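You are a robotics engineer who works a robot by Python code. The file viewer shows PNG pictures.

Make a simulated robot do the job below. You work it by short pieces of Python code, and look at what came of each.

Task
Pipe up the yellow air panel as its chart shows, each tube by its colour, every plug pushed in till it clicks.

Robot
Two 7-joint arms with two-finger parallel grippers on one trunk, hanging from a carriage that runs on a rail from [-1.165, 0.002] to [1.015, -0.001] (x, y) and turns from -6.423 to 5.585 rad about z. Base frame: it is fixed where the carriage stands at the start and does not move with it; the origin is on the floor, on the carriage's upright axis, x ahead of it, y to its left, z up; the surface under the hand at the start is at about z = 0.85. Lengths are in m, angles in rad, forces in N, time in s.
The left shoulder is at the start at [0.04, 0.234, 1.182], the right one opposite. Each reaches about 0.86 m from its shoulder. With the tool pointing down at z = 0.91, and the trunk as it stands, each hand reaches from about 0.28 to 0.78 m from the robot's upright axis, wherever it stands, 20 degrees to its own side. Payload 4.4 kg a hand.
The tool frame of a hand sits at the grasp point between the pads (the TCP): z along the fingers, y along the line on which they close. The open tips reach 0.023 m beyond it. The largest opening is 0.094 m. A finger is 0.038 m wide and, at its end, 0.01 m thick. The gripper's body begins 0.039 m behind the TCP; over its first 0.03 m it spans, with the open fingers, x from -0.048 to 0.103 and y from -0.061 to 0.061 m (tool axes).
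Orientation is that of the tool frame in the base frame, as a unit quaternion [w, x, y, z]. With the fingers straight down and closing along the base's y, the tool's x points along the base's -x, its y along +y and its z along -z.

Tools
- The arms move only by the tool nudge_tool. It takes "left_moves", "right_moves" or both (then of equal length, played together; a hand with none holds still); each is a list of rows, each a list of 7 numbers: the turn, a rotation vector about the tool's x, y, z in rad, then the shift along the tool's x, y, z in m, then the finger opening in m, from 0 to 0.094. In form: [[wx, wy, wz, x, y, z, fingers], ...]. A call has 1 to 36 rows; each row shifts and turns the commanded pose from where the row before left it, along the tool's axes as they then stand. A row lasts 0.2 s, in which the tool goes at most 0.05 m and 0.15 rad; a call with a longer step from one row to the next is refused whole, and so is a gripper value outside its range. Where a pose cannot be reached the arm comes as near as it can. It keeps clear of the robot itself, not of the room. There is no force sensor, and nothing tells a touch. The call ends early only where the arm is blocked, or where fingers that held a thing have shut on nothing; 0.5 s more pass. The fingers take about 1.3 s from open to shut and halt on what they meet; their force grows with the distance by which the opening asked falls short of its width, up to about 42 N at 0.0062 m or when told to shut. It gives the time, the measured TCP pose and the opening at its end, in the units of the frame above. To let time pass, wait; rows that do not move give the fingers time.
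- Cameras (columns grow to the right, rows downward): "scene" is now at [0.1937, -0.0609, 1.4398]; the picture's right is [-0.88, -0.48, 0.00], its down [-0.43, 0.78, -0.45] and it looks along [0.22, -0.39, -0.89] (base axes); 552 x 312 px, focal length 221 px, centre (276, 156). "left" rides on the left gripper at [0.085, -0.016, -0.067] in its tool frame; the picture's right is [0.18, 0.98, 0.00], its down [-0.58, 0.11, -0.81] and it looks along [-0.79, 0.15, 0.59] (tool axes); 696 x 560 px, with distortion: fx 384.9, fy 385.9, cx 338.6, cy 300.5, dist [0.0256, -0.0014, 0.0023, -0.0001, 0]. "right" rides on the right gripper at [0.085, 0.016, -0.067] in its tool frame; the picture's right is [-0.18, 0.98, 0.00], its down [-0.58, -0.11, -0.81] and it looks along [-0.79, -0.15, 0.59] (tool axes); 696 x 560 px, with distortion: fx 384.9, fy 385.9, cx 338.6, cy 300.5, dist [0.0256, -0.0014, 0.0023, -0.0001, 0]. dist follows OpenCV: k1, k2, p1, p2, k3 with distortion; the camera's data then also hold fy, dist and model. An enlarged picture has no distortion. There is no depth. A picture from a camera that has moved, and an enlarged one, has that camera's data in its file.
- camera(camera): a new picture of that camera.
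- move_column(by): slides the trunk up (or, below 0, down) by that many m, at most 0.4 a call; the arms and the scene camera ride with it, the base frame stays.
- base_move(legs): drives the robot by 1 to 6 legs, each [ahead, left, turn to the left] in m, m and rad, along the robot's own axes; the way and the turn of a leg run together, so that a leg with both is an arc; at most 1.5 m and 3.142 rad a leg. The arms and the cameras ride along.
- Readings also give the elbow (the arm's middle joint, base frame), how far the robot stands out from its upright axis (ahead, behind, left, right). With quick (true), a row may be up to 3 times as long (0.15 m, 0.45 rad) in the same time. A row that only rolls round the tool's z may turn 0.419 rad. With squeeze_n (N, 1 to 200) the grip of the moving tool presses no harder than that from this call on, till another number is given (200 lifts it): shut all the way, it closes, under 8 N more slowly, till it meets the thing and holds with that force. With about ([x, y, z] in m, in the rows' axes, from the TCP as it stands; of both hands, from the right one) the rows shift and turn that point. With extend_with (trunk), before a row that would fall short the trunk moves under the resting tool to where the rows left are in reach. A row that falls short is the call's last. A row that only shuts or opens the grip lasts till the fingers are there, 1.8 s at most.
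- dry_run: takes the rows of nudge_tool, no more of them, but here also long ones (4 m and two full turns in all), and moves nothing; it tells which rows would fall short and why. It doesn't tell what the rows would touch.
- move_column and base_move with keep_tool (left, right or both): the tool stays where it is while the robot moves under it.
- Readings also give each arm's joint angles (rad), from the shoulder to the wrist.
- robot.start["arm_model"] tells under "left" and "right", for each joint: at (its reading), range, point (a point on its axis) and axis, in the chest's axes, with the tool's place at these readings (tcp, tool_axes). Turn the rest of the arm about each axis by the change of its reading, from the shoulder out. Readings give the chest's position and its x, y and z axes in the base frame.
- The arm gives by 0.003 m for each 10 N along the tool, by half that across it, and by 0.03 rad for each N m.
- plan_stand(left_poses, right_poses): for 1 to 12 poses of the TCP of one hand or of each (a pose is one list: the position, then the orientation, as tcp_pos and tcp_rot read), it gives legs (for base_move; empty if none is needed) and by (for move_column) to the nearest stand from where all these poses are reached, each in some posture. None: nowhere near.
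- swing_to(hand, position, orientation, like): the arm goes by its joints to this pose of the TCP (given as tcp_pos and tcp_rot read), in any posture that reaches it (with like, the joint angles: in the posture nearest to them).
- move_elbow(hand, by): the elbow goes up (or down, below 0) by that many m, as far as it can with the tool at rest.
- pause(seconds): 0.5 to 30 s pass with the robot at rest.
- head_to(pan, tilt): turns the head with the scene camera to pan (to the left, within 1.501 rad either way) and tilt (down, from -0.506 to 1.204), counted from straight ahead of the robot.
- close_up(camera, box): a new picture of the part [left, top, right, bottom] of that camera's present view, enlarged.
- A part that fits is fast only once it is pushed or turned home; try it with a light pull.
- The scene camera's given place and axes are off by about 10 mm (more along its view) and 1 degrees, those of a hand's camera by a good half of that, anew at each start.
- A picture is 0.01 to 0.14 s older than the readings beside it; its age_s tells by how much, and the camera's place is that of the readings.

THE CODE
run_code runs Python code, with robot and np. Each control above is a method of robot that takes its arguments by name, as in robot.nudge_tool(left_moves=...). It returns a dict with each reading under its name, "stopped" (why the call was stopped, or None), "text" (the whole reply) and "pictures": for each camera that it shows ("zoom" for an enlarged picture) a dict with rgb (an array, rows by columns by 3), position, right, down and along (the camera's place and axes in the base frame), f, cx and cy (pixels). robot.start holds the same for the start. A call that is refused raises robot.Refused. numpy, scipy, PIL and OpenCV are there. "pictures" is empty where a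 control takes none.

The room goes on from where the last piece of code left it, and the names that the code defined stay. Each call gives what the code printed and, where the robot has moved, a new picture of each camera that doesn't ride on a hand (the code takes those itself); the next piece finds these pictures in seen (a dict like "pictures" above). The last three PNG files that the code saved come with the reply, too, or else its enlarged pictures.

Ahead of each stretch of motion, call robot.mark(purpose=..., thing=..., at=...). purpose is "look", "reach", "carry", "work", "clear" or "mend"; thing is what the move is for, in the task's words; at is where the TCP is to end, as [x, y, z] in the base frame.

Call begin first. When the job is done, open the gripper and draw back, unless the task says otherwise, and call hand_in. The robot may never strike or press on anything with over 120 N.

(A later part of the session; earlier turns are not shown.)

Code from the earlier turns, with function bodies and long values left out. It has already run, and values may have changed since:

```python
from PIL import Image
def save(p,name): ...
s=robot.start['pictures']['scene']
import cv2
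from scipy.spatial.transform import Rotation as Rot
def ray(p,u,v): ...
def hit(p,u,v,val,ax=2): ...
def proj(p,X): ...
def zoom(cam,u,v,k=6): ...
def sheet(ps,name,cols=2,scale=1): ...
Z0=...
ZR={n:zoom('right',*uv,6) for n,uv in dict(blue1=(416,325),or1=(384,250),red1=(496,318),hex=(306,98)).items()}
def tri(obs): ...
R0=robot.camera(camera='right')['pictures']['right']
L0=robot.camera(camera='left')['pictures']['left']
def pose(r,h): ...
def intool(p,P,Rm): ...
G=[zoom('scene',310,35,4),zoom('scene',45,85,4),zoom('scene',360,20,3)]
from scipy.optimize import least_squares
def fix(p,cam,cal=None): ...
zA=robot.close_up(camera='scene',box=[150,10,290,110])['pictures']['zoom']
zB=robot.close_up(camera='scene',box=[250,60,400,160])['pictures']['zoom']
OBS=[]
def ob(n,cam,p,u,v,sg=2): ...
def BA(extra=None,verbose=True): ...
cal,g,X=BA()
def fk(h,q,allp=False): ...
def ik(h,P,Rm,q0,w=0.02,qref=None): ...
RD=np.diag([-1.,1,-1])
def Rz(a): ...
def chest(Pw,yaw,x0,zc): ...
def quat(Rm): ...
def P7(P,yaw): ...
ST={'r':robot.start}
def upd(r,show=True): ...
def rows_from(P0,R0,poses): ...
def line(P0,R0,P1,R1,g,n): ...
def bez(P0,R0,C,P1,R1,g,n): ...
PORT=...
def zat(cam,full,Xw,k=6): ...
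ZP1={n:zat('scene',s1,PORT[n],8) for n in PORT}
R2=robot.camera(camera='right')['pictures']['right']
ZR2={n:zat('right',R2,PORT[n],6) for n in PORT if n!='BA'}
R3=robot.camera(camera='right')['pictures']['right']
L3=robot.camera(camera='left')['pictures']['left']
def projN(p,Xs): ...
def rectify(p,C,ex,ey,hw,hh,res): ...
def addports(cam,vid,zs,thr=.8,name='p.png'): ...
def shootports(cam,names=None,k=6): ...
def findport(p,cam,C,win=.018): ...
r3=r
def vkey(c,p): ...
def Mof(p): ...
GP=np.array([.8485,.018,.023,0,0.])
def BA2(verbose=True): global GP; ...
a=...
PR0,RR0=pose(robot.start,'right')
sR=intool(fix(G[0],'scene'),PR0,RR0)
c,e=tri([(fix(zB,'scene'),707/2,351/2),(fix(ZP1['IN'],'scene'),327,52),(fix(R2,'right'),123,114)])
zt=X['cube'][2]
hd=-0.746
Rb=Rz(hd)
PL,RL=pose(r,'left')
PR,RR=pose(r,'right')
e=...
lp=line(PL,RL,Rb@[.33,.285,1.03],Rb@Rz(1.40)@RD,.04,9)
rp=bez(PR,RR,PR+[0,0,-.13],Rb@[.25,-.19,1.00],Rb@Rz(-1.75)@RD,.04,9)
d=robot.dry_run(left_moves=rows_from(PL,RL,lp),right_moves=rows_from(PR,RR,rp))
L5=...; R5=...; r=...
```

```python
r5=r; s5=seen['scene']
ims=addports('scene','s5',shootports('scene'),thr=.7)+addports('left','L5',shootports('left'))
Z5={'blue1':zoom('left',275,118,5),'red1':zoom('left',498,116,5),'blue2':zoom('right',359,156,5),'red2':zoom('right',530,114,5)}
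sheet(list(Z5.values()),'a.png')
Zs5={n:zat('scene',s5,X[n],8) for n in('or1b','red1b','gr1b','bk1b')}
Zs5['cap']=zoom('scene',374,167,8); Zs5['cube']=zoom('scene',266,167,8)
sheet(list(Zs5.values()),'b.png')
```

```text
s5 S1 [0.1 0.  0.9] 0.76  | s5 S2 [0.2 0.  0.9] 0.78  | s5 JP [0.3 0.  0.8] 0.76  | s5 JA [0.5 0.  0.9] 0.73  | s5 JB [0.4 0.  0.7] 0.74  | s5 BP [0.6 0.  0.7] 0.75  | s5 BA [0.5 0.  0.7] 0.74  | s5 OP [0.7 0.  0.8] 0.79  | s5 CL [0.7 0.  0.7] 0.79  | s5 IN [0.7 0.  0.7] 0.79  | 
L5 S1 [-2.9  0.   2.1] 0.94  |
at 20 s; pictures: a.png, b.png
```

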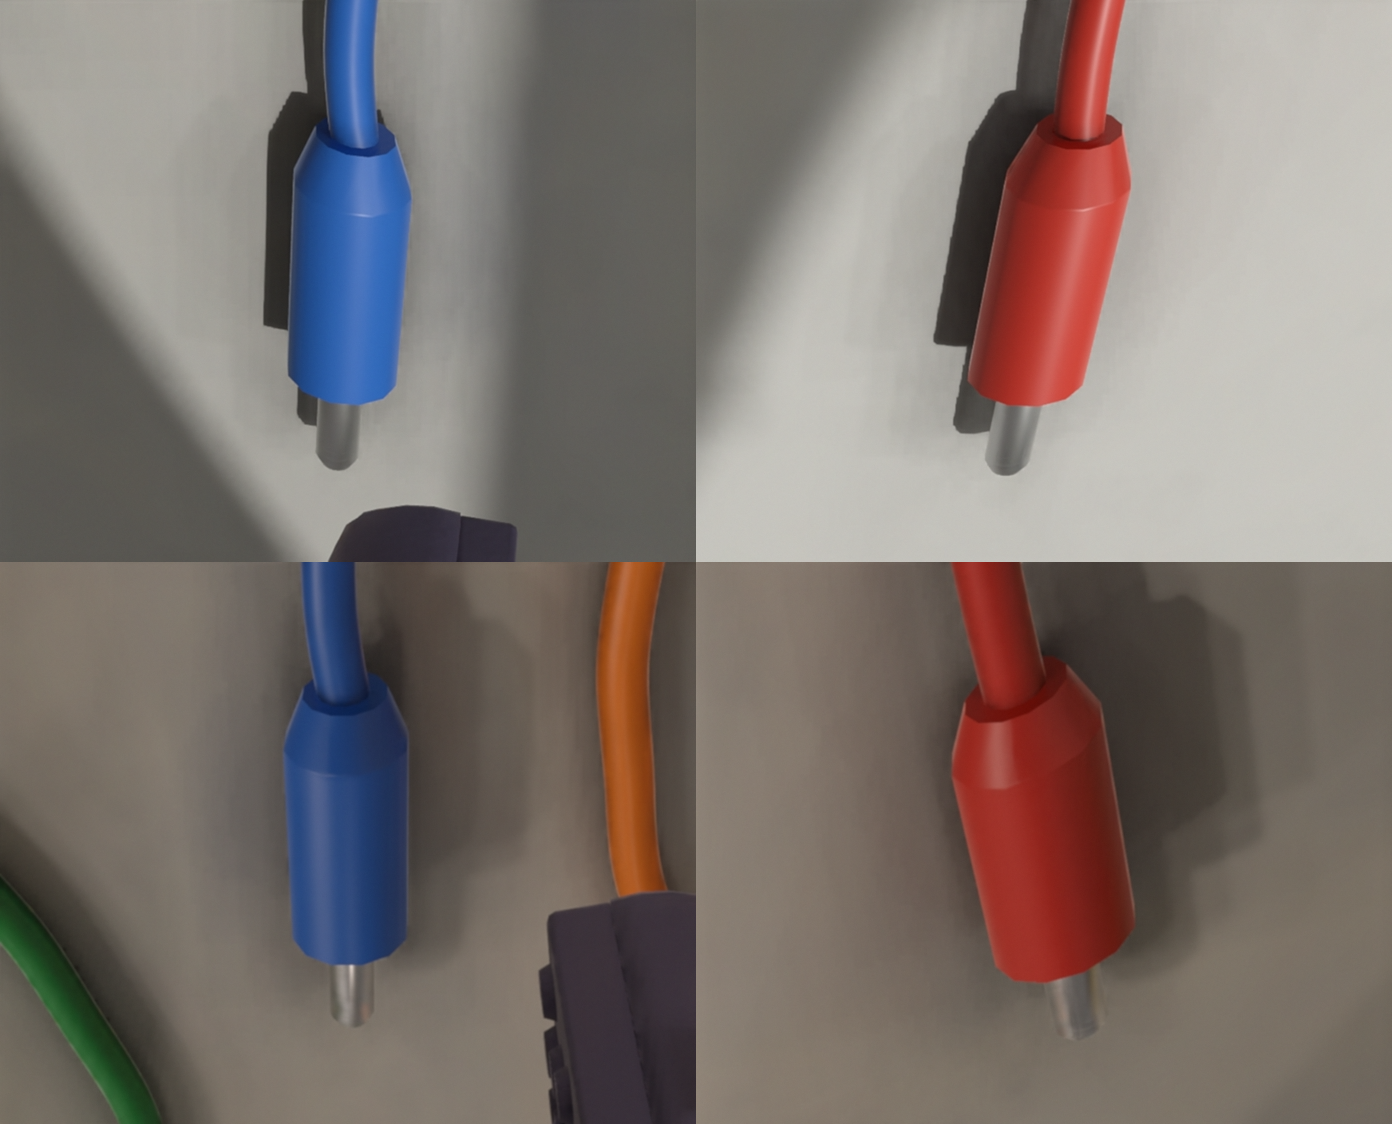

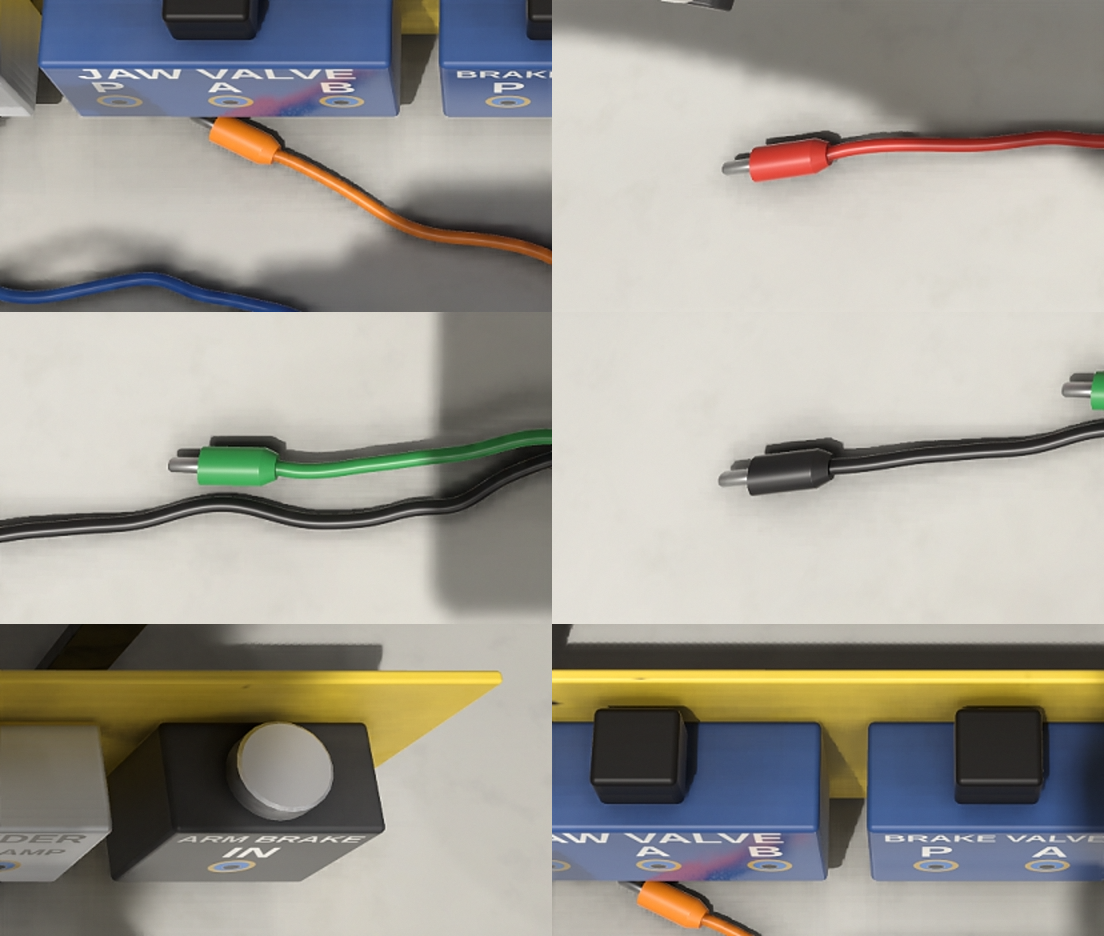

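```python
ob('blue1b','left',Z5['blue1'],356,138); ob('red1b','left',Z5['red1'],1080-696,131); ob('blue2b','right',Z5['blue2'],345,695-562); ob('red2b','right',Z5['red2'],1016-696,690-562)
ob('blue2b','scene',Z0['blue2'],793-552,119); ob('red2b','scene',Z0['red2'],783-552,454-312)
ob('or1b','scene',Zs5['or1b'],277,153); ob('red1b','scene',Zs5['red1b'],829-552,155); ob('gr1b','scene',Zs5['gr1b'],277,468-312); ob('bk1b','scene',Zs5['bk1b'],830-552,467-312)
ob('cap','scene',zB,707/2,351/2,1); ob('cap','scene',ZP1['IN'],327,52); ob('cap','scene',Zs5['cap'],286,768-624)
ob('cube','scene',Zs5['cube'],1042-552,786-624); ob('bvTL','scene',Zs5['cube'],869-552,830-624); ob('jvTR','scene',Zs5['cube'],822-552,830-624)
BA2(); print(X['cap'],X['cube'],X['bvTL'],X['jvTR'],X['cylTL'])
from scipy.spatial import ConvexHull
DIM=np.array([.008,.027,.008,.0055]) # radius, barrel, cone, back radius
def axis(yaw,pitch=0): return np.array([np.cos(yaw)*np.cos(pitch),np.sin(yaw)*np.cos(pitch),np.sin(pitch)])
def ring(C,a,rad,n=36):
    e1=np.cross(a,[0,0,1.]); e1/=np.linalg.norm(e1); e2=np.cross(a,e1); t=np.linspace(0,2*np.pi,n,endpoint=False)
    return C+rad*(np.cos(t)[:,None]*e1+np.sin(t)[:,None]*e2)
def plugpts(F,a,D): return np.vstack([ring(F,a,D[0]),ring(F-a*D[1],a,D[0]),ring(F-a*(D[1]+D[2]),a,D[3])])
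def cmask(rgb,col):
    h=cv2.cvtColor(cv2.GaussianBlur(rgb,(0,0),.7),cv2.COLOR_RGB2HSV).astype(int); H,S,V=h[...,0],h[...,1],h[...,2]
    m={'blue':(H>98)&(H<120)&(S>85),'red':((H<6)|(H>170))&(S>105),'orange':(H>7)&(H<21)&(S>125),'green':(H>45)&(H<85)&(S>70),'black':V<THB}[col]
    return cv2.morphologyEx(m.astype(np.uint8),cv2.MORPH_CLOSE,np.ones((3,3)))
THB=70
def drawplug(im,pf,F,a,D=None,c=(255,255,0)):
    D=DIM if D is None else D
    for pts in(plugpts(F,a,D),np.vstack([ring(F,a,.003),ring(F+a*.0135,a,.003),ring(F+a*.015,a,.002)]),ring(F-a*(D[1]+D[2]),a,D[3])):
        uv=projN(pf,pts); uv=uv[ConvexHull(uv).vertices]; cv2.polylines(im,[((uv-.5)*16).astype(np.int32)],True,c,1,cv2.LINE_AA,4)
    return im
def fitplug(p,cam,col,back,front,dims=False,z=None,pitch=0):
    pf=fix(p,cam); z=GP[0]+.0079 if z is None else z
    B=hit(pf,*back,z); T=hit(pf,*front,z); yaw=np.arctan2(*(T-B)[1::-1]); F=B+axis(yaw)*(DIM[1]+DIM[2])
    cs,_=cv2.findContours(cmask(p['rgb'],col),cv2.RETR_EXTERNAL,cv2.CHAIN_APPROX_NONE); E=np.vstack([c[:,0] for c in cs])+.5
    mm=pf['f']*.001/((F-pf['position'])@pf['along'])
    def sd(x,E):
        uv=projN(pf,plugpts(np.array([x[0],x[1],z]),axis(x[2],pitch),x[3:] if dims else DIM)); eq=ConvexHull(uv).equations
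        return ((E@eq[:,:2].T+eq[:,2]).max(1)+.5)/mm
    x=np.array([F[0],F[1],yaw]+(list(DIM) if dims else []))
    for tol in(2,1,.6):
        Es=E[np.abs(sd(x,E))<tol]; o=least_squares(sd,x,args=(Es,),loss='cauchy',f_scale=.15,x_scale=[.001,.001,.05]+[.001]*(4*dims)); x=o.x
    F=np.array([x[0],x[1],z]); print(col,'front',F,'yaw',round(x[2],3),x[3:],'n',len(Es),'med',np.median(np.abs(o.fun)).round(3))
    return F,x[2],drawplug(p['rgb'].copy(),pf,F,axis(x[2],pitch),x[3:] if dims else DIM)
A5=dict(blue1=('left','blue',(356,138),(337,462)),red1=('left','red',(384,131),(310,466)),blue2=('right','blue',(345,133),(353,455)),red2=('right','red',(320,128),(386,465)))
fits={n:fitplug(Z5[n],*a,dims=True) for n,a in A5.items()}
sheet([f[2] for f in fits.values()],'a.png')
```

```text
cost 82.6 161 g [ 0.8505  0.0185  0.023   0.0005 -0.0016] +- 0.001 ports [ 0.7983  0.7485  0.6788  0.6288  0.579   0.5042  0.4543  0.3696  0.2897  0.1849 -0.4253  0.9105] +- [0.0006 0.0006 0.001 ]
scene [ 0.0047  0.0056 -0.0011 -0.0093  0.0018  0.01  ] +- [0.0014 0.0018 0.0012 0.0025 0.0019 0.0016]
left [-0.0086  0.0024 -0.0062 -0.0098 -0.009  -0.0047] +- [0.0004 0.0005 0.0007 0.0022 0.0024 0.0019]
right [ 0.001  -0.001   0.0014 -0.0047  0.0015  0.0116] +- [0.0003 0.0004 0.0007 0.0022 0.002  0.0018]
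left [ 0.3151 -0.197   1.2031] [-0.3  0.   0.1 -0.8 -2.1 -0.7]
left [ 0.4694 -0.0623  1.2713] [ 0.3 -0.1 -0.1  1.1  0.2  0.9]
left [ 0.7189 -0.3287  1.0962] [ 0.1  0.5  0.  -1.   0.8 -0.3]
right [ 0.2111 -0.4101  1.2472] [ 0.3 -0.2 -0.1  0.6  1.4  0.6]
right [ 0.2636 -0.2375  1.2674] [-0.2  0.2  0.4 -1.4 -2.5 -1.2]
right [ 0.4106 -0.2827  1.0706] [-0.  -0.1  0.   0.2 -0.1 -0.1]
scene [ 0.1013 -0.176   1.6891] [-0.  -0.   0.   0.3 -0.2  0.3]
scene [ 0.1937 -0.0609  1.4398] [-0.   0.  -0.1 -0.2 -0.1 -0.2]
scene [ 0.1937 -0.0609  1.6902] [ 0.   0.1 -0.1 -0.3 -0.1  0.1]
scene [ 0.5206 -0.222   1.6831] [ 0.1 -0.1  0.2  0.   0.5 -0.1]
[ 0.1844 -0.4495  0.9754] [ 0.462  -0.4381  0.9958] [ 0.5329 -0.4268  0.9641] [ 0.5532 -0.4272  0.9651] [ 0.4014 -0.4267  0.9649]
blue front [ 0.8638 -0.3816  0.8584] yaw -0.17 [0.0072 0.0258 0.0065 0.0047] n 650 med 0.043
red front [ 0.8593 -0.2335  0.8584] yaw 0.142 [0.0072 0.0261 0.0061 0.0048] n 679 med 0.057
blue front [ 0.2619 -0.2443  0.8584] yaw 2.845 [0.0072 0.0254 0.0067 0.0048] n 667 med 0.038
red front [ 0.2518 -0.3473  0.8584] yaw -2.969 [0.0074 0.026  0.0061 0.005 ] n 743 med 0.064
at 20 s; pictures: a.png
```

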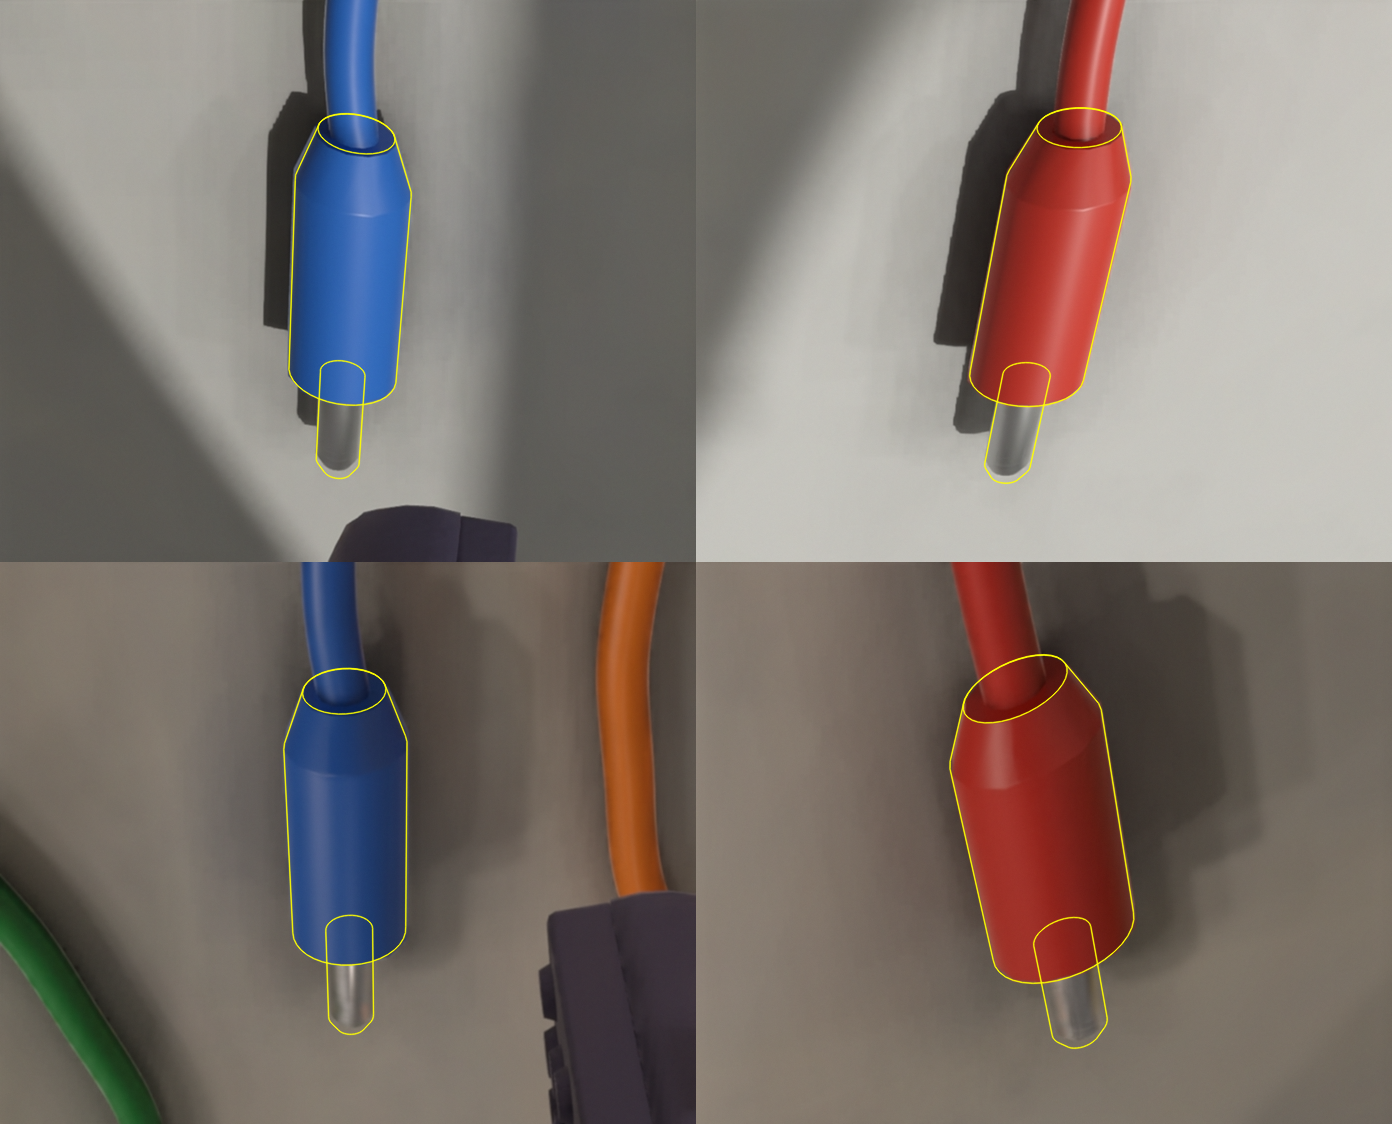

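```python
from scipy.special import comb
DIM[:]=[.0073,.026,.006,.0048]; STEM=.014
def drawplug(im,pf,F,a,D=None,c=(255,255,0)):
    D=DIM if D is None else D
    for pts in(plugpts(F,a,D),np.vstack([ring(F,a,.0028),ring(F+a*.0125,a,.0028),ring(F+a*STEM,a,.0018)]),ring(F-a*(D[1]+D[2]),a,D[3])):
        uv=projN(pf,pts); uv=uv[ConvexHull(uv).vertices]; cv2.polylines(im,[((uv-.5)*16).astype(np.int32)],True,c,1,cv2.LINE_AA,4)
    return im
def ori(yaw,tilt=0,roll=0): return Rot.from_euler('ZYX',[yaw,-tilt,roll]).as_matrix()@RD  # tilt>0: the hand leans back from the plug's tip
CMD={h:list(pose(r,h))+[.04] for h in('left','right')}
for h in CMD:
    e=Rot.from_matrix(CMD[h][1]@RD).as_euler('ZYX'); CMD[h][1]=ori(e[0],-e[1]*.5,e[2]*.8)
def curve(h,ctrl,R1,g,rot=(0,1),start=None):
    P0,R0,_=CMD[h] if start is None else start
    pts=np.array([P0]+[np.array(c,float) for c in ctrl]); m=len(pts)-1; s=np.linspace(0,1,401)
    P=sum(comb(m,k)*((1-s)**(m-k)*s**k)[:,None]*pts[k] for k in range(m+1))
    u=np.clip((s-rot[0])/(rot[1]-rot[0]),0,1); u=.5*u+.5*u*u*(3-2*u); rv=Rot.from_matrix(R1@R0.T).as_rotvec()
    return dict(P=P,u=u,rv=rv,R0=R0,g=g)
def cost(c,v,w): return np.concatenate([[0],np.cumsum(np.maximum(np.linalg.norm(np.diff(c['P'],axis=0),axis=1)/v,np.diff(c['u'])*np.linalg.norm(c['rv'])/w)+1e-9)])
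def sample(cs,v=.04,w=.14):
    cc={h:cost(c,v,w) for h,c in cs.items()}; T=max(k[-1] for k in cc.values()); n=1
    while True:
        sp=np.array([min(1,.5*(i+1),.3*(n-i)) for i in range(n)])
        if sp.sum()>=T: break
        n+=1
    fr=np.cumsum(sp)/sp.sum(); out={}
    for h,c in cs.items():
        t=fr*cc[h][-1]; P=np.stack([np.interp(t,cc[h],c['P'][:,k]) for k in range(3)],1); u=np.interp(t,cc[h],c['u'])
        out[h]=[(P[i],Rot.from_rotvec(c['rv']*u[i]).as_matrix()@c['R0'],c['g']) for i in range(n)]
    return out
def play(paths,gain=.35,**kw):
    n=max(len(p) for p in paths.values()); paths={h:p+[p[-1]]*(n-len(p)) for h,p in paths.items()}
    args={h+'_moves':rows_from(CMD[h][0],CMD[h][1],p) for h,p in paths.items()}
    d=robot.dry_run(**args)
    if not d['text'].startswith('every'): raise RuntimeError(d['text'])
    r=robot.nudge_tool(**args,**kw); ST['r']=r
    print('t',r['t'],'rows',n,'stopped',r['stopped'],'chest',r['chest position'])
    for h,p in paths.items():
        P,Rm=pose(r,h); Pc,Rc,g=p[-1]; dv=Rot.from_matrix(Rm@Rc.T).as_rotvec()
        print(' ',h,P,'err mm',((P-Pc)*1000).round(1),'mrad',(dv*1000).round(0),'w',r[h+'_grip_width'],'q',np.round(r[h+'_joint angles'],2),'elb',np.round(r[h+'_elbow'],2))
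        k=1 if (r['stopped'] and 'measured one' in r['stopped']) else gain
        CMD[h]=[Pc+k*(P-Pc),Rot.from_rotvec(dv*k).as_matrix()@Rc,g]
    return r
def mark(purpose,thing,at): robot.mark(purpose=purpose,thing=thing,at=[round(float(a),4) for a in at])
def grasp_pose(F,yaw,uc,tilt,clear=.0016,roll=0):
    R0=ori(yaw,tilt); zc=F[2]-.0073+clear+.038*np.sin(tilt)
    C=F-axis(yaw)*uc; C[2]=zc; P=C-R0@[-.019,0,.023]
    R1=ori(yaw,tilt,roll); return F+R1@R0.T@(P-F),R1
fits={n:fitplug(Z5[n],*a) for n,a in A5.items()}
F,yaw,_=fits['blue1']; gl=grasp_pose(F+[0,.003,0],yaw+.03,.007,np.radians(2),roll=-.035)
F,yaw,_=fits['blue2']; gr=grasp_pose(F,yaw,.008,np.radians(3))
print(gl[0],gl[1]@[0,0,-1],gr[0],gr[1]@[0,0,-1])
up=np.array([0,0,1.])
mark('reach','blue tube plugs',gl[0])
r=play(sample({'left':curve('left',[gl[0]+up*.09,gl[0]+up*.008],gl[1],.034,(0,.8)),'right':curve('right',[gr[0]+up*.08,gr[0]+up*.008],gr[1],.03,(0,.8))},v=.035))
R6=robot.camera(camera='right')['pictures']['right']; L6=robot.camera(camera='left')['pictures']['left']; sheet([L6,R6],'a.png')
Z6={'blue1':zat('left',L6,fits['blue1'][0]-axis(fits['blue1'][1])*.012,3),'blue2':zat('right',R6,fits['blue2'][0]-axis(fits['blue2'][1])*.012,3)}
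sheet(list(Z6.values()),'b.png')
```

```text
blue front [ 0.8638 -0.3816  0.8584] yaw -0.17 [] n 648 med 0.111
red front [ 0.8592 -0.2335  0.8584] yaw 0.143 [] n 675 med 0.103
blue front [ 0.2619 -0.2443  0.8584] yaw 2.845 [] n 665 med 0.08
red front [ 0.2519 -0.3473  0.8584] yaw -2.969 [] n 739 med 0.103
[ 0.8373 -0.3742  0.8763] [-0.0297  0.0395  0.9988] [ 0.2889 -0.2525  0.8766] [ 0.05   -0.0153  0.9986]
t 22.1 rows 7 stopped None chest [0.5179, -0.0014, 1.4328]
  left [ 0.8374 -0.3752  0.8831] err mm [ 0.1 -1.  -1.2] mrad [-2.  3. -2.] w 0.0339 q [ 0.52  0.9  -1.3   1.68  0.79 -1.08  2.32] elb [ 1.03 -0.17  1.21]
  right [ 0.2874 -0.2529  0.8851] err mm [-1.5 -0.4  0.5] mrad [ 5.  2. -0.] w 0.0301 q [-0.13  0.65 -0.7   1.98  0.36 -1.48  2.68] elb [ 0.07 -0.03  1.12]
at 22 s; pictures: scene, a.png, b.png
```

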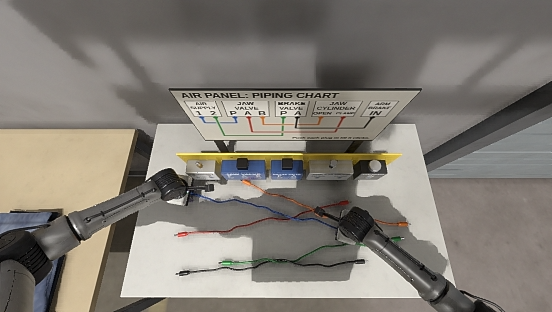

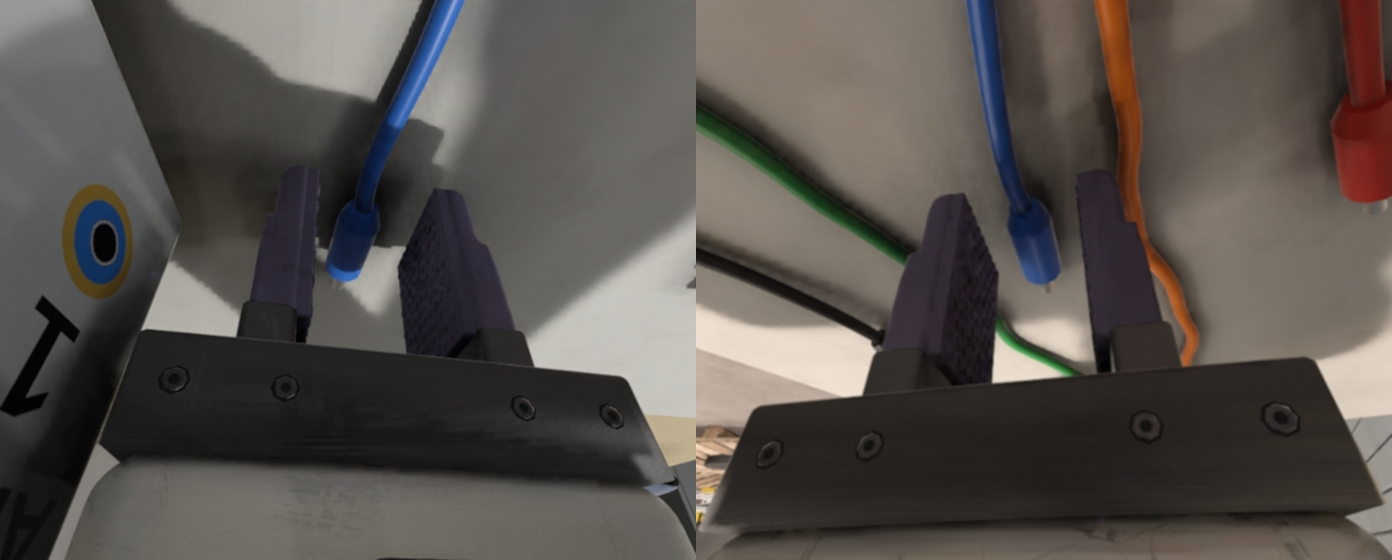

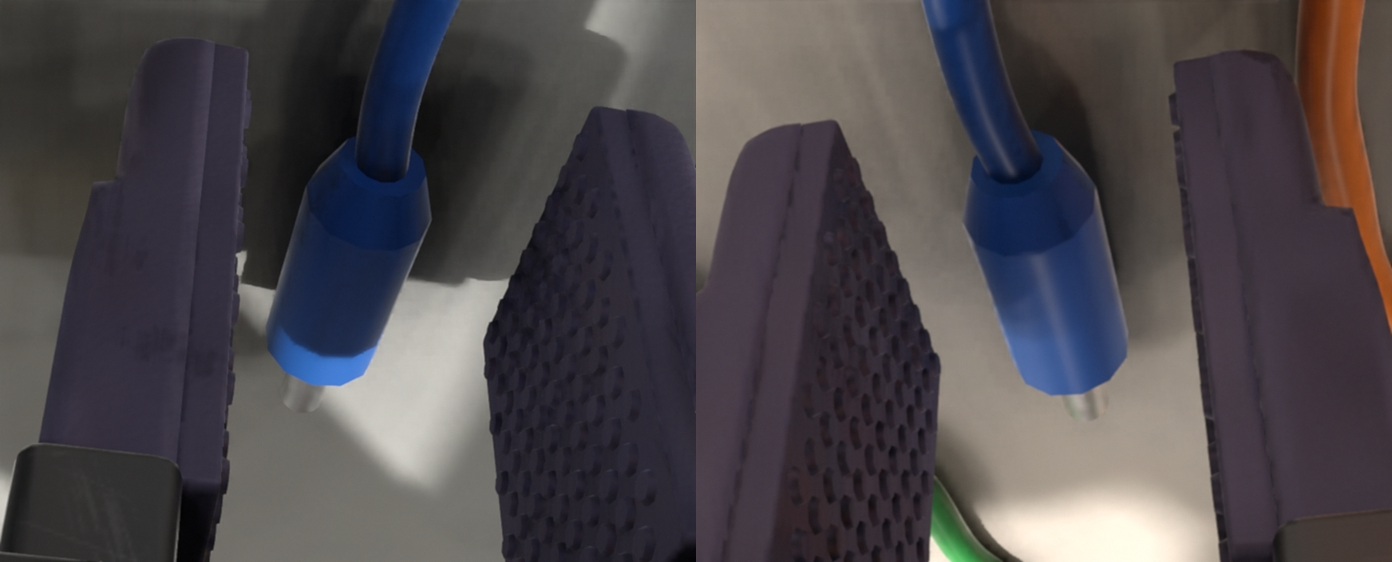

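```python
def obfit(n,cam,p,f):
    k=vkey(cam,p); OBS[:]=[o for o in OBS if not(o[0]==n and vkey(o[1],o[2])==k)]
    ob(n,cam,p,*projN(fix(p,cam),f[0]-axis(f[1])*.032),1.)
f6={'blue1':fitplug(Z6['blue1'],'left','blue',(384,166),(300,400)),'blue2':fitplug(Z6['blue2'],'right','blue',(320,163),(392,405))}
sheet([f[2] for f in f6.values()],'a.png')
for n,a in A5.items(): obfit(n+'b',a[0],Z5[n],fits[n])
obfit('blue1b','left',Z6['blue1'],f6['blue1']); obfit('blue2b','right',Z6['blue2'],f6['blue2'])
ims=addports('left','L6',{'S1':zoom('left',98,240,3)}); sheet(ims,'b.png')
BA2()
for n,c in(('blue1b','left'),('blue2b','right')): print(n,X[n],tri([(fix(o[2],o[1]),o[3],o[4]) for o in OBS if o[0]==n and o[1]==c][-2:]))
f6={'blue1':fitplug(Z6['blue1'],'left','blue',(384,166),(300,400)),'blue2':fitplug(Z6['blue2'],'right','blue',(320,163),(392,405))}
fitplug(Z6['blue1'],'left','blue',(384,166),(300,400),dims=True);fitplug(Z6['blue2'],'right','blue',(320,163),(392,405),dims=True);
```

```text
blue front [ 0.8645 -0.3817  0.8584] yaw -0.15 [] n 368 med 0.163
blue front [ 0.2605 -0.2447  0.8584] yaw 2.828 [] n 416 med 0.095
L6 S1 [ 0.   0.  -0.2] 0.93  | 
cost 86.8 167 g [ 0.8501  0.0186  0.023   0.0006 -0.0017] +- 0.0008 ports [ 0.7987  0.7488  0.679   0.629   0.579   0.5042  0.4542  0.3694  0.2894  0.1845 -0.4258  0.9102] +- [0.0005 0.0004 0.0008]
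scene [ 0.0051  0.0055 -0.0018 -0.009   0.0018  0.01  ] +- [0.0014 0.0018 0.0011 0.0024 0.0019 0.0015]
left [-0.0086  0.0024 -0.0066 -0.0101 -0.0091 -0.0044] +- [0.0003 0.0005 0.0007 0.0019 0.0019 0.0018]
right [ 0.0009 -0.0011  0.0011 -0.0054  0.0018  0.0115] +- [0.0003 0.0004 0.0007 0.0021 0.0019 0.0018]
left [ 0.3151 -0.197   1.2031] [-0.3  0.   0.1 -0.3 -2.1 -0.8]
left [ 0.4694 -0.0623  1.2713] [ 0.3 -0.2 -0.1  1.1  0.3  1.1]
left [ 0.7189 -0.3287  1.0962] [ 0.   0.6  0.3 -1.7  0.3 -0.6]
left [ 0.7493 -0.3756  0.9491] [ 0.2  0.2 -0.4 -0.4  0.5  0.3]
right [ 0.2111 -0.4101  1.2472] [ 0.2 -0.3 -0.1  1.3  0.7  0.4]
right [ 0.2636 -0.2375  1.2674] [-0.3  0.2  0.4 -1.4 -3.1 -1.4]
right [ 0.3667 -0.2951  0.9499] [-0.7 -0.4 -0.1  0.6 -0.9 -0.2]
right [ 0.4106 -0.2827  1.0706] [ 0.3  0.2  0.1 -0.7  0.9  0.3]
scene [ 0.1013 -0.176   1.6891] [-0.  -0.   0.   0.6 -0.1  0.4]
scene [ 0.1937 -0.0609  1.4398] [-0.   0.1 -0.1 -0.5  0.  -0.4]
scene [ 0.1937 -0.0609  1.6902] [ 0.   0.1 -0.2 -0.4 -0.1  0.1]
scene [ 0.5206 -0.222   1.6831] [ 0.  -0.1  0.2  0.2  0.1 -0. ]
blue1b [ 0.8337 -0.3765  0.8577] (array([ 0.8322, -0.3766,  0.8588]), [0.0004, 0.0004])
blue2b [ 0.2917 -0.254   0.858 ] (array([ 0.2917, -0.2541,  0.8583]), [0.0008, 0.0008])
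blue front [ 0.8649 -0.3819  0.858 ] yaw -0.157 [] n 431 med 0.212
blue front [ 0.2601 -0.2444  0.858 ] yaw 2.826 [] n 431 med 0.094
blue front [ 0.8656 -0.3828  0.858 ] yaw -0.172 [0.0066 0.0272 0.006  0.0048] n 551 med 0.102
blue front [ 0.2594 -0.244   0.858 ] yaw 2.837 [0.0069 0.0257 0.0078 0.0046] n 601 med 0.085
at 22 s; pictures: a.png, b.png
```

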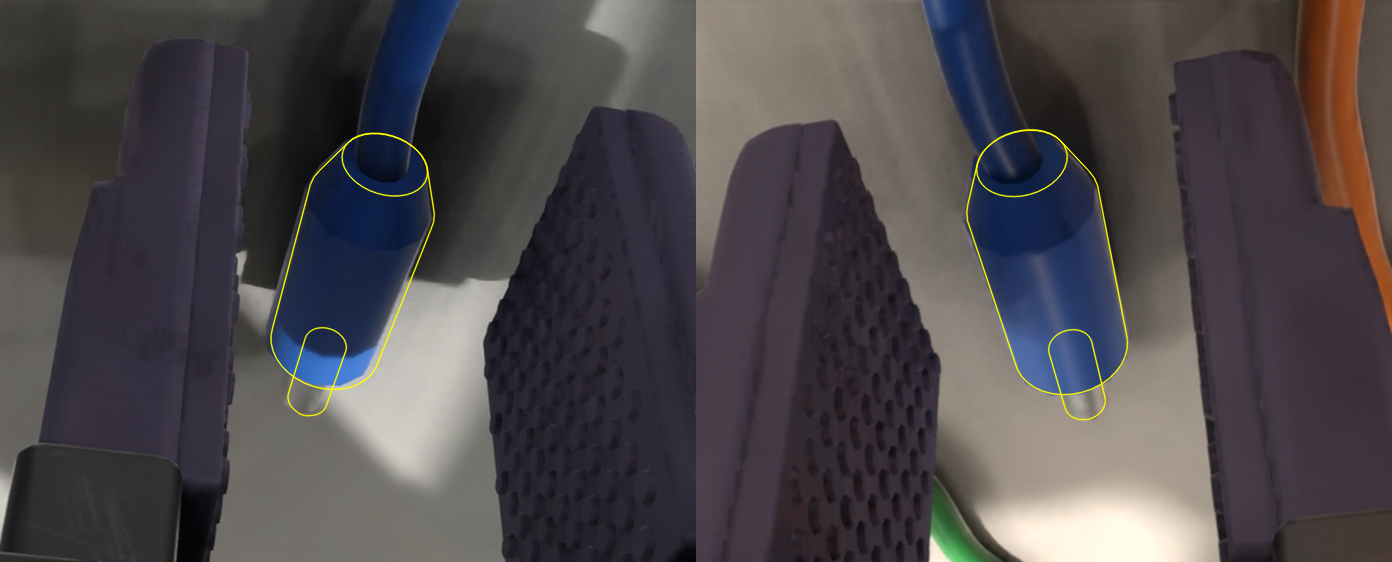

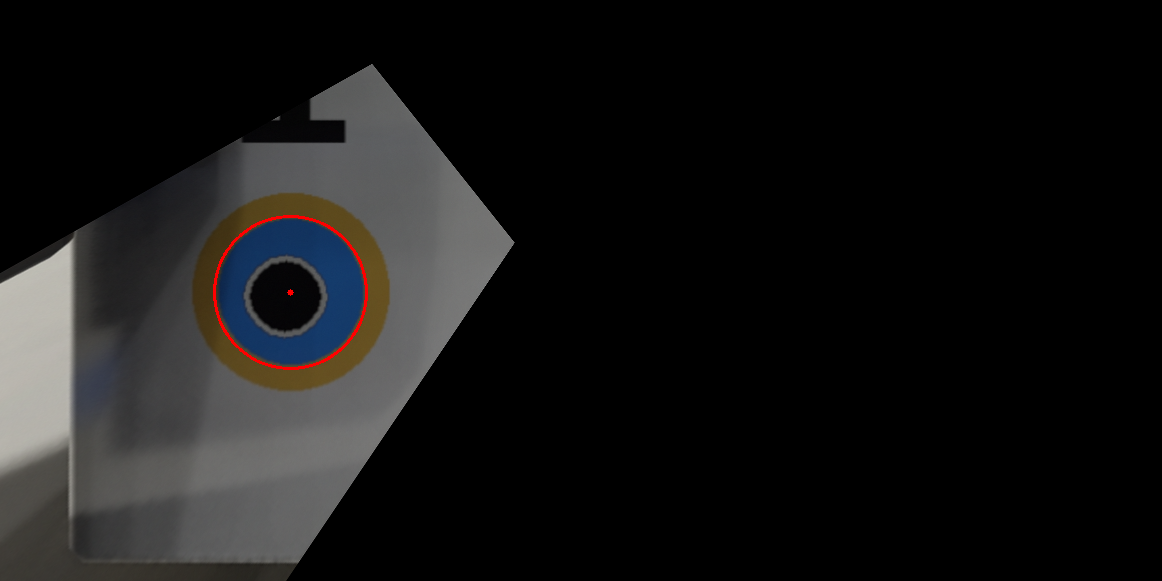

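```python
def cmask(rgb,col):
    h=cv2.cvtColor(cv2.GaussianBlur(rgb,(0,0),.7),cv2.COLOR_RGB2HSV).astype(int); H,S,V=h[...,0],h[...,1],h[...,2]
    m={'blue':(H>98)&(H<118)&(S>60),'red':((H<6)|(H>170))&(S>100),'orange':(H>7)&(H<21)&(S>115),'green':(H>45)&(H<85)&(S>55),'black':V<THB}[col]
    return cv2.morphologyEx(m.astype(np.uint8),cv2.MORPH_CLOSE,np.ones((3,3)))
HELD={}
def setheld(h,F,yaw):
    P,Rm,_=CMD[h]; a=Rm.T@axis(yaw); Ft=Rm.T@(F-P); a[1]=0; Ft[1]=0; HELD[h]=(Ft,a/np.linalg.norm(a)); print(h,'held',HELD[h])
def heldview(h,k=4,port=None):
    full=robot.camera(camera=h)['pictures'][h]; P,Rm=pose(ST['r'],h); Ft,a=HELD[h]
    u,v=proj(fix(intool(full,P,Rm),h),Ft-a*.003); z=zoom(h,u,v,k); pf=fix(intool(z,P,Rm),h)
    im=drawplug(z['rgb'].copy(),pf,Ft,a)
    if port:
        uv=projN(fix(z,h),ring(PORT[port],np.array([0,1.,0]),.0075)); cv2.polylines(im,[((uv-.5)*16).astype(np.int32)],True,(255,0,0),1,cv2.LINE_AA,4)
    return full,z,im
F1,y1,_=f6['blue1']; gl=grasp_pose(F1+[0,.003,0],y1+.02,.007,np.radians(2),roll=-.035,clear=.0012)
F2,y2,_=f6['blue2']; gr=grasp_pose(F2,y2+.01,.008,np.radians(3),clear=.0012)
mark('reach','blue tube plugs',gl[0])
r=play({'left':[(gl[0],gl[1],.034),(gl[0],gl[1],0.)],'right':[(gr[0],gr[1],.03),(gr[0],gr[1],0.)]})
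setheld('left',F1,y1); setheld('right',F2,y2)
vl=heldview('left'); vr=heldview('right'); sheet([vl[0],vr[0],vl[2],vr[2]],'a.png')
```

```text
t 23.6 rows 2 stopped None chest [0.518, -0.0014, 1.4327]
  left [ 0.8394 -0.3746  0.8764] err mm [ 1.  -0.   0.8] mrad [-0.  4. -2.] w 0.0137 q [ 0.51  0.89 -1.3   1.66  0.78 -1.07  2.31] elb [ 1.03 -0.17  1.21]
  right [ 0.2874 -0.2526  0.8763] err mm [0.5 0.3 0.4] mrad [ 2.  2. -1.] w 0.0138 q [-0.14  0.64 -0.7   1.94  0.36 -1.46  2.68] elb [ 0.08 -0.02  1.12]
left held (array([-0.0263,  0.    ,  0.0188]), array([-0.9994,  0.    ,  0.034 ]))
right held (array([-0.0273,  0.    ,  0.0195]), array([-0.9986,  0.    ,  0.0532]))
at 24 s; pictures: scene, a.png
```

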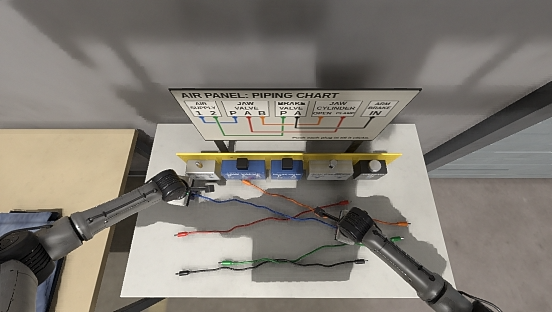

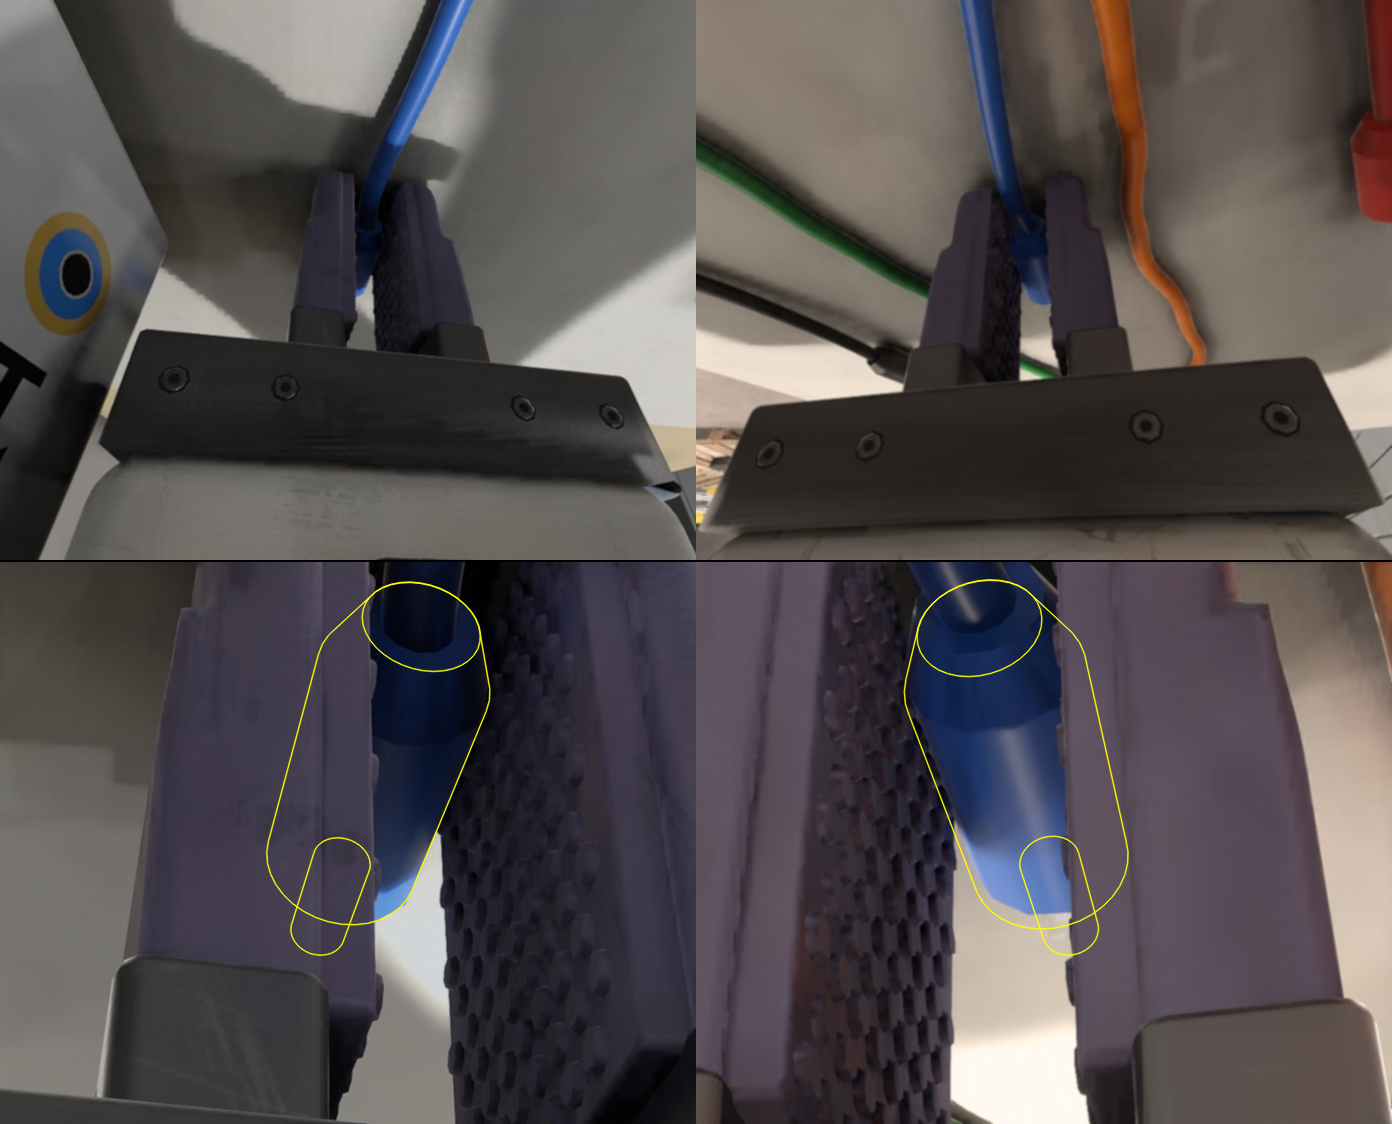

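```python
def port_pose(h,port,gap,roll=0,off=(0,0)):
    # gap: from the barrel's front face to the port's face
    Ft,a=HELD[h]; tilt=np.arctan2(a[2],-a[0]); Rm=ori(-np.pi/2,tilt,0)
    Rm=Rot.from_rotvec([0,roll,0]).as_matrix()@Rm
    return PORT[port]+[off[0],gap,off[1]]-Rm@Ft,Rm
HELD['right'][0][:]+=[.0011,0,.0007]
pl=port_pose('left','S1',.026)
mark('carry','blue tube to air supply 1',pl[0])
r=play(sample({'left':curve('left',[(.838,-.355,.93),(.799,-.31,.93),pl[0]],pl[1],0.,(.15,.9)),
 'right':curve('right',[(.29,-.25,.97),(.45,-.22,.95),(.59,-.275,.955)],port_pose('right','JP',.026)[1],0.,(.1,1))}))
vl=heldview('left',port='S1'); vr=heldview('right'); sheet([vl[0],vr[0],vl[2],vr[2]],'a.png')
sheet([zoom('scene',200,180,6)],'b.png',1,2)
```

```text
t 27.4 rows 16 stopped None chest [0.5179, -0.0014, 1.4325]
  left [ 0.7987 -0.373   0.9293] err mm [0.  0.4 1.2] mrad [0. 0. 6.] w 0.0137 q [ 0.77  0.92 -1.58  1.83  0.85 -1.1   1.09] elb [ 1.03 -0.21  1.25]
  right [ 0.5895 -0.2746  0.9578] err mm [-0.5  0.4  2.8] mrad [-2. -4. -3.] w 0.0138 q [ 0.48  0.14 -1.41  1.78  0.44 -1.7   1.47] elb [ 0.27 -0.22  1.1 ]
at 27 s; pictures: scene, a.png, b.png
```

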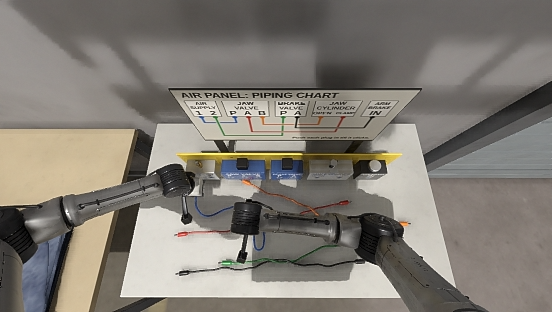

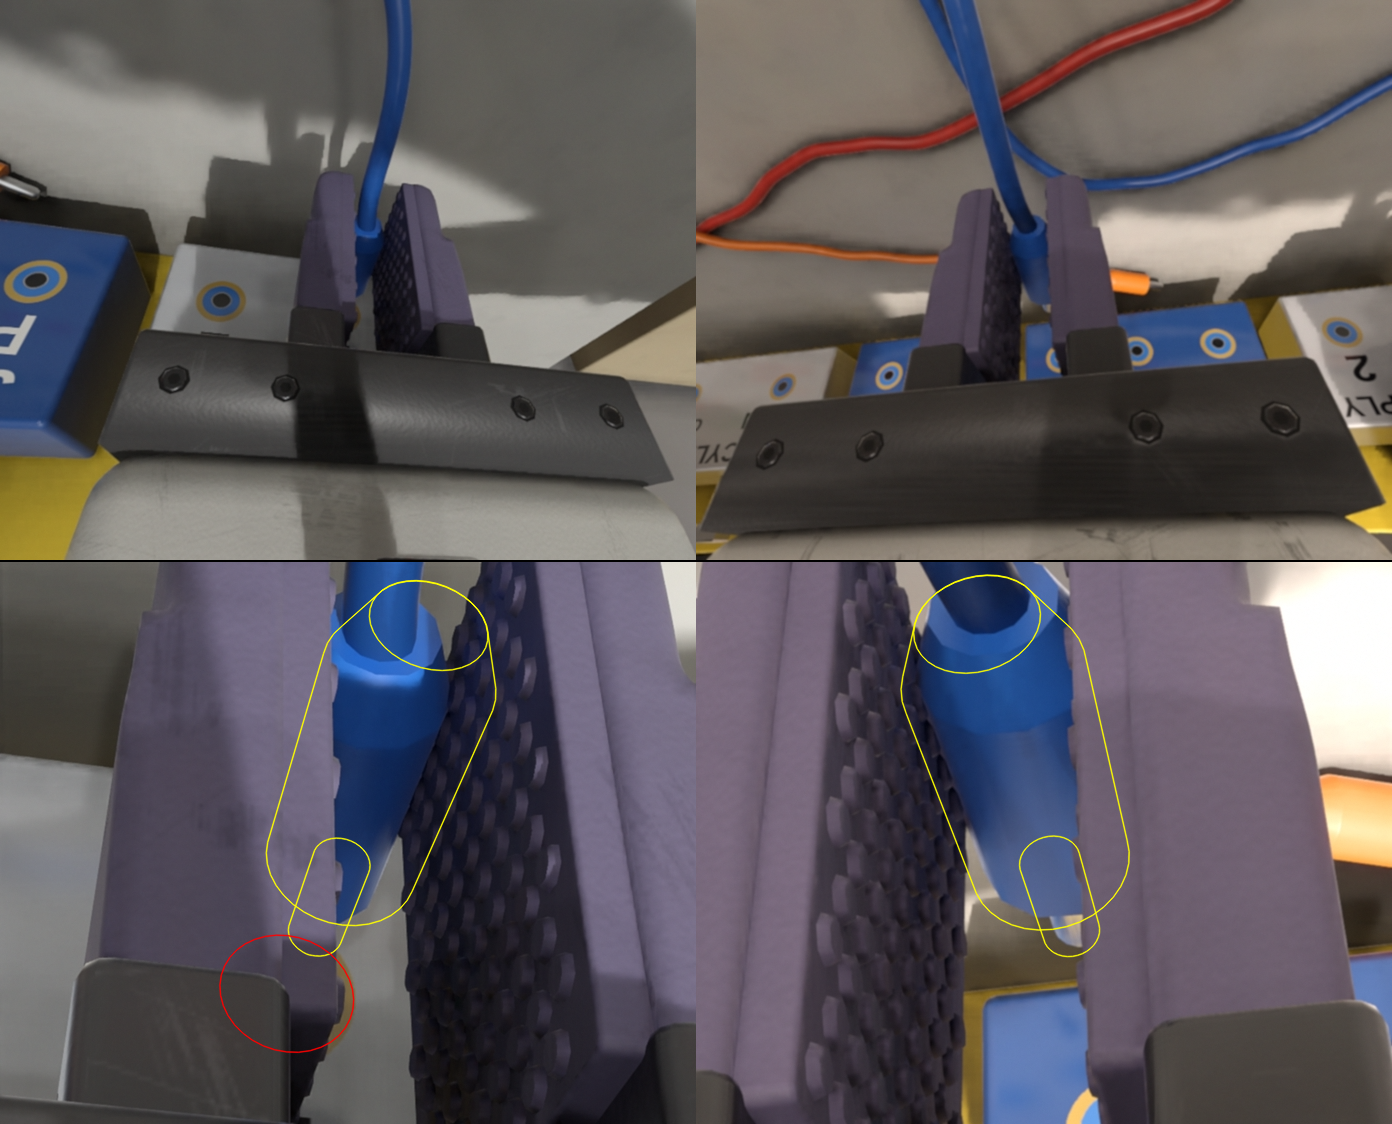

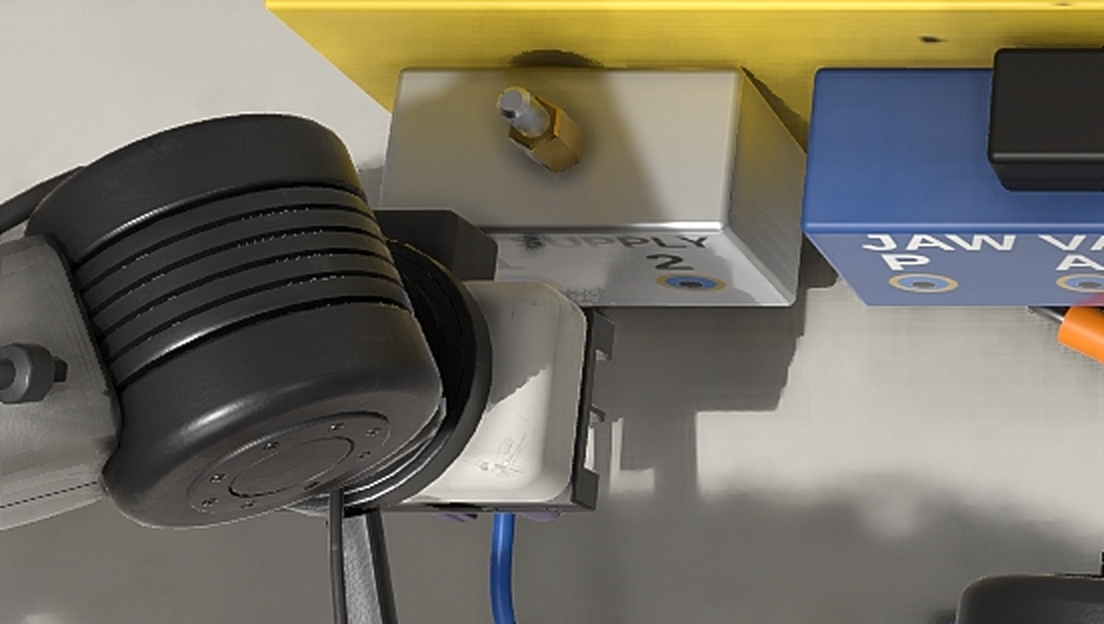

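```python
rc=robot.camera(camera='left'); print([k for k in rc],rc['text'])
def show(p,rr,h):
    t=intool(p,*pose(rr,h)); print(h,t['position'],t['right'],t['along'])
show(L0,robot.start,'left'); show(L3,r3,'left'); show(L5,r5,'left'); show(vl[0],r,'left'); show(vl[1],r,'left'); show(rc['pictures']['left'],r,'left')
show(R0,robot.start,'right'); show(R3,r3,'right'); show(R5,r5,'right'); show(vr[0],r,'right'); show(vr[1],r,'right');show(robot.camera(camera='right')['pictures']['right'],r,'right')
print(r['text'])
```

```text
['stopped', 'text', 'taken', 'pictures'] taken
left [ 0.0849 -0.0147 -0.0684] [0.1832 0.9831 0.0001] [-0.7917  0.1474  0.5927]
left [ 0.0865 -0.0142 -0.0681] [0.1849 0.9827 0.0016] [-0.7917  0.148   0.5929]
left [ 0.0863 -0.0158 -0.0678] [ 0.1822  0.9832 -0.0006] [-0.7943  0.1475  0.5894]
left [ 0.0844 -0.0174 -0.0667] [ 0.1804  0.9836 -0.0006] [-0.7948  0.1462  0.5891]
left [ 0.0844 -0.0174 -0.0667] [ 0.1804  0.9836 -0.0006] [-0.7948  0.1462  0.5891]
left [ 0.0844 -0.0174 -0.0667] [ 0.1804  0.9836 -0.0006] [-0.7948  0.1462  0.5891]
right [ 0.0843  0.015  -0.0675] [-0.1852  0.9827  0.0017] [-0.7928 -0.1504  0.5907]
right [ 0.0856  0.0164 -0.0682] [-0.1826  0.9832 -0.0006] [-0.7939 -0.1471  0.5899]
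right [ 0.0832  0.0165 -0.0687] [-0.1851  0.9827  0.0014] [-0.7925 -0.15    0.5911]
right [ 0.0848  0.0161 -0.0667] [-0.1816  0.9834 -0.0031] [-0.7932 -0.1446  0.5916]
right [ 0.0848  0.0161 -0.0667] [-0.1816  0.9834 -0.0031] [-0.7932 -0.1446  0.5916]
right [ 0.0848  0.0161 -0.0667] [-0.1816  0.9834 -0.0031] [-0.7932 -0.1446  0.5916]
t: 27.4
left_tcp_pos: [0.7987, -0.373, 0.9293]
left_tcp_rot: [0.012, 0.705, 0.709, -0.012]
left_grip_width: 0.0137
left_joint angles: [0.773, 0.923, -1.576, 1.833, 0.852, -1.096, 1.086]
left_elbow: [1.0332, -0.2091, 1.25]
right_tcp_pos: [0.5895, -0.2746, 0.9578]
right_tcp_rot: [0.021, 0.708, 0.706, -0.018]
right_grip_width: 0.0138
right_joint angles: [0.478, 0.138, -1.412, 1.784, 0.443, -1.698, 1.471]
right_elbow: [0.2671, -0.2178, 1.0994]
left joints allow a turn about the tool's z of: [4.538, -3.316]
right joints allow a turn about the tool's z of: [2.269, -5.411]
trunk travel left (down, up): [-0.569, 0.201]
robot x, y, heading: [0.5195, 0.0012, -1.558]
stands out: [0.425, 0.094, 0.585, 0.316]
chest position: [0.5179, -0.0014, 1.4325]
chest axes: [[0.0109, -0.9999, 0.0], [0.9999, 0.0109, 0.0], [0.0, 0.0, 1.0]]
head pan, tilt: [-0.002, 1.199]
at 27 s; pictures: none, as the robot has not moved
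```

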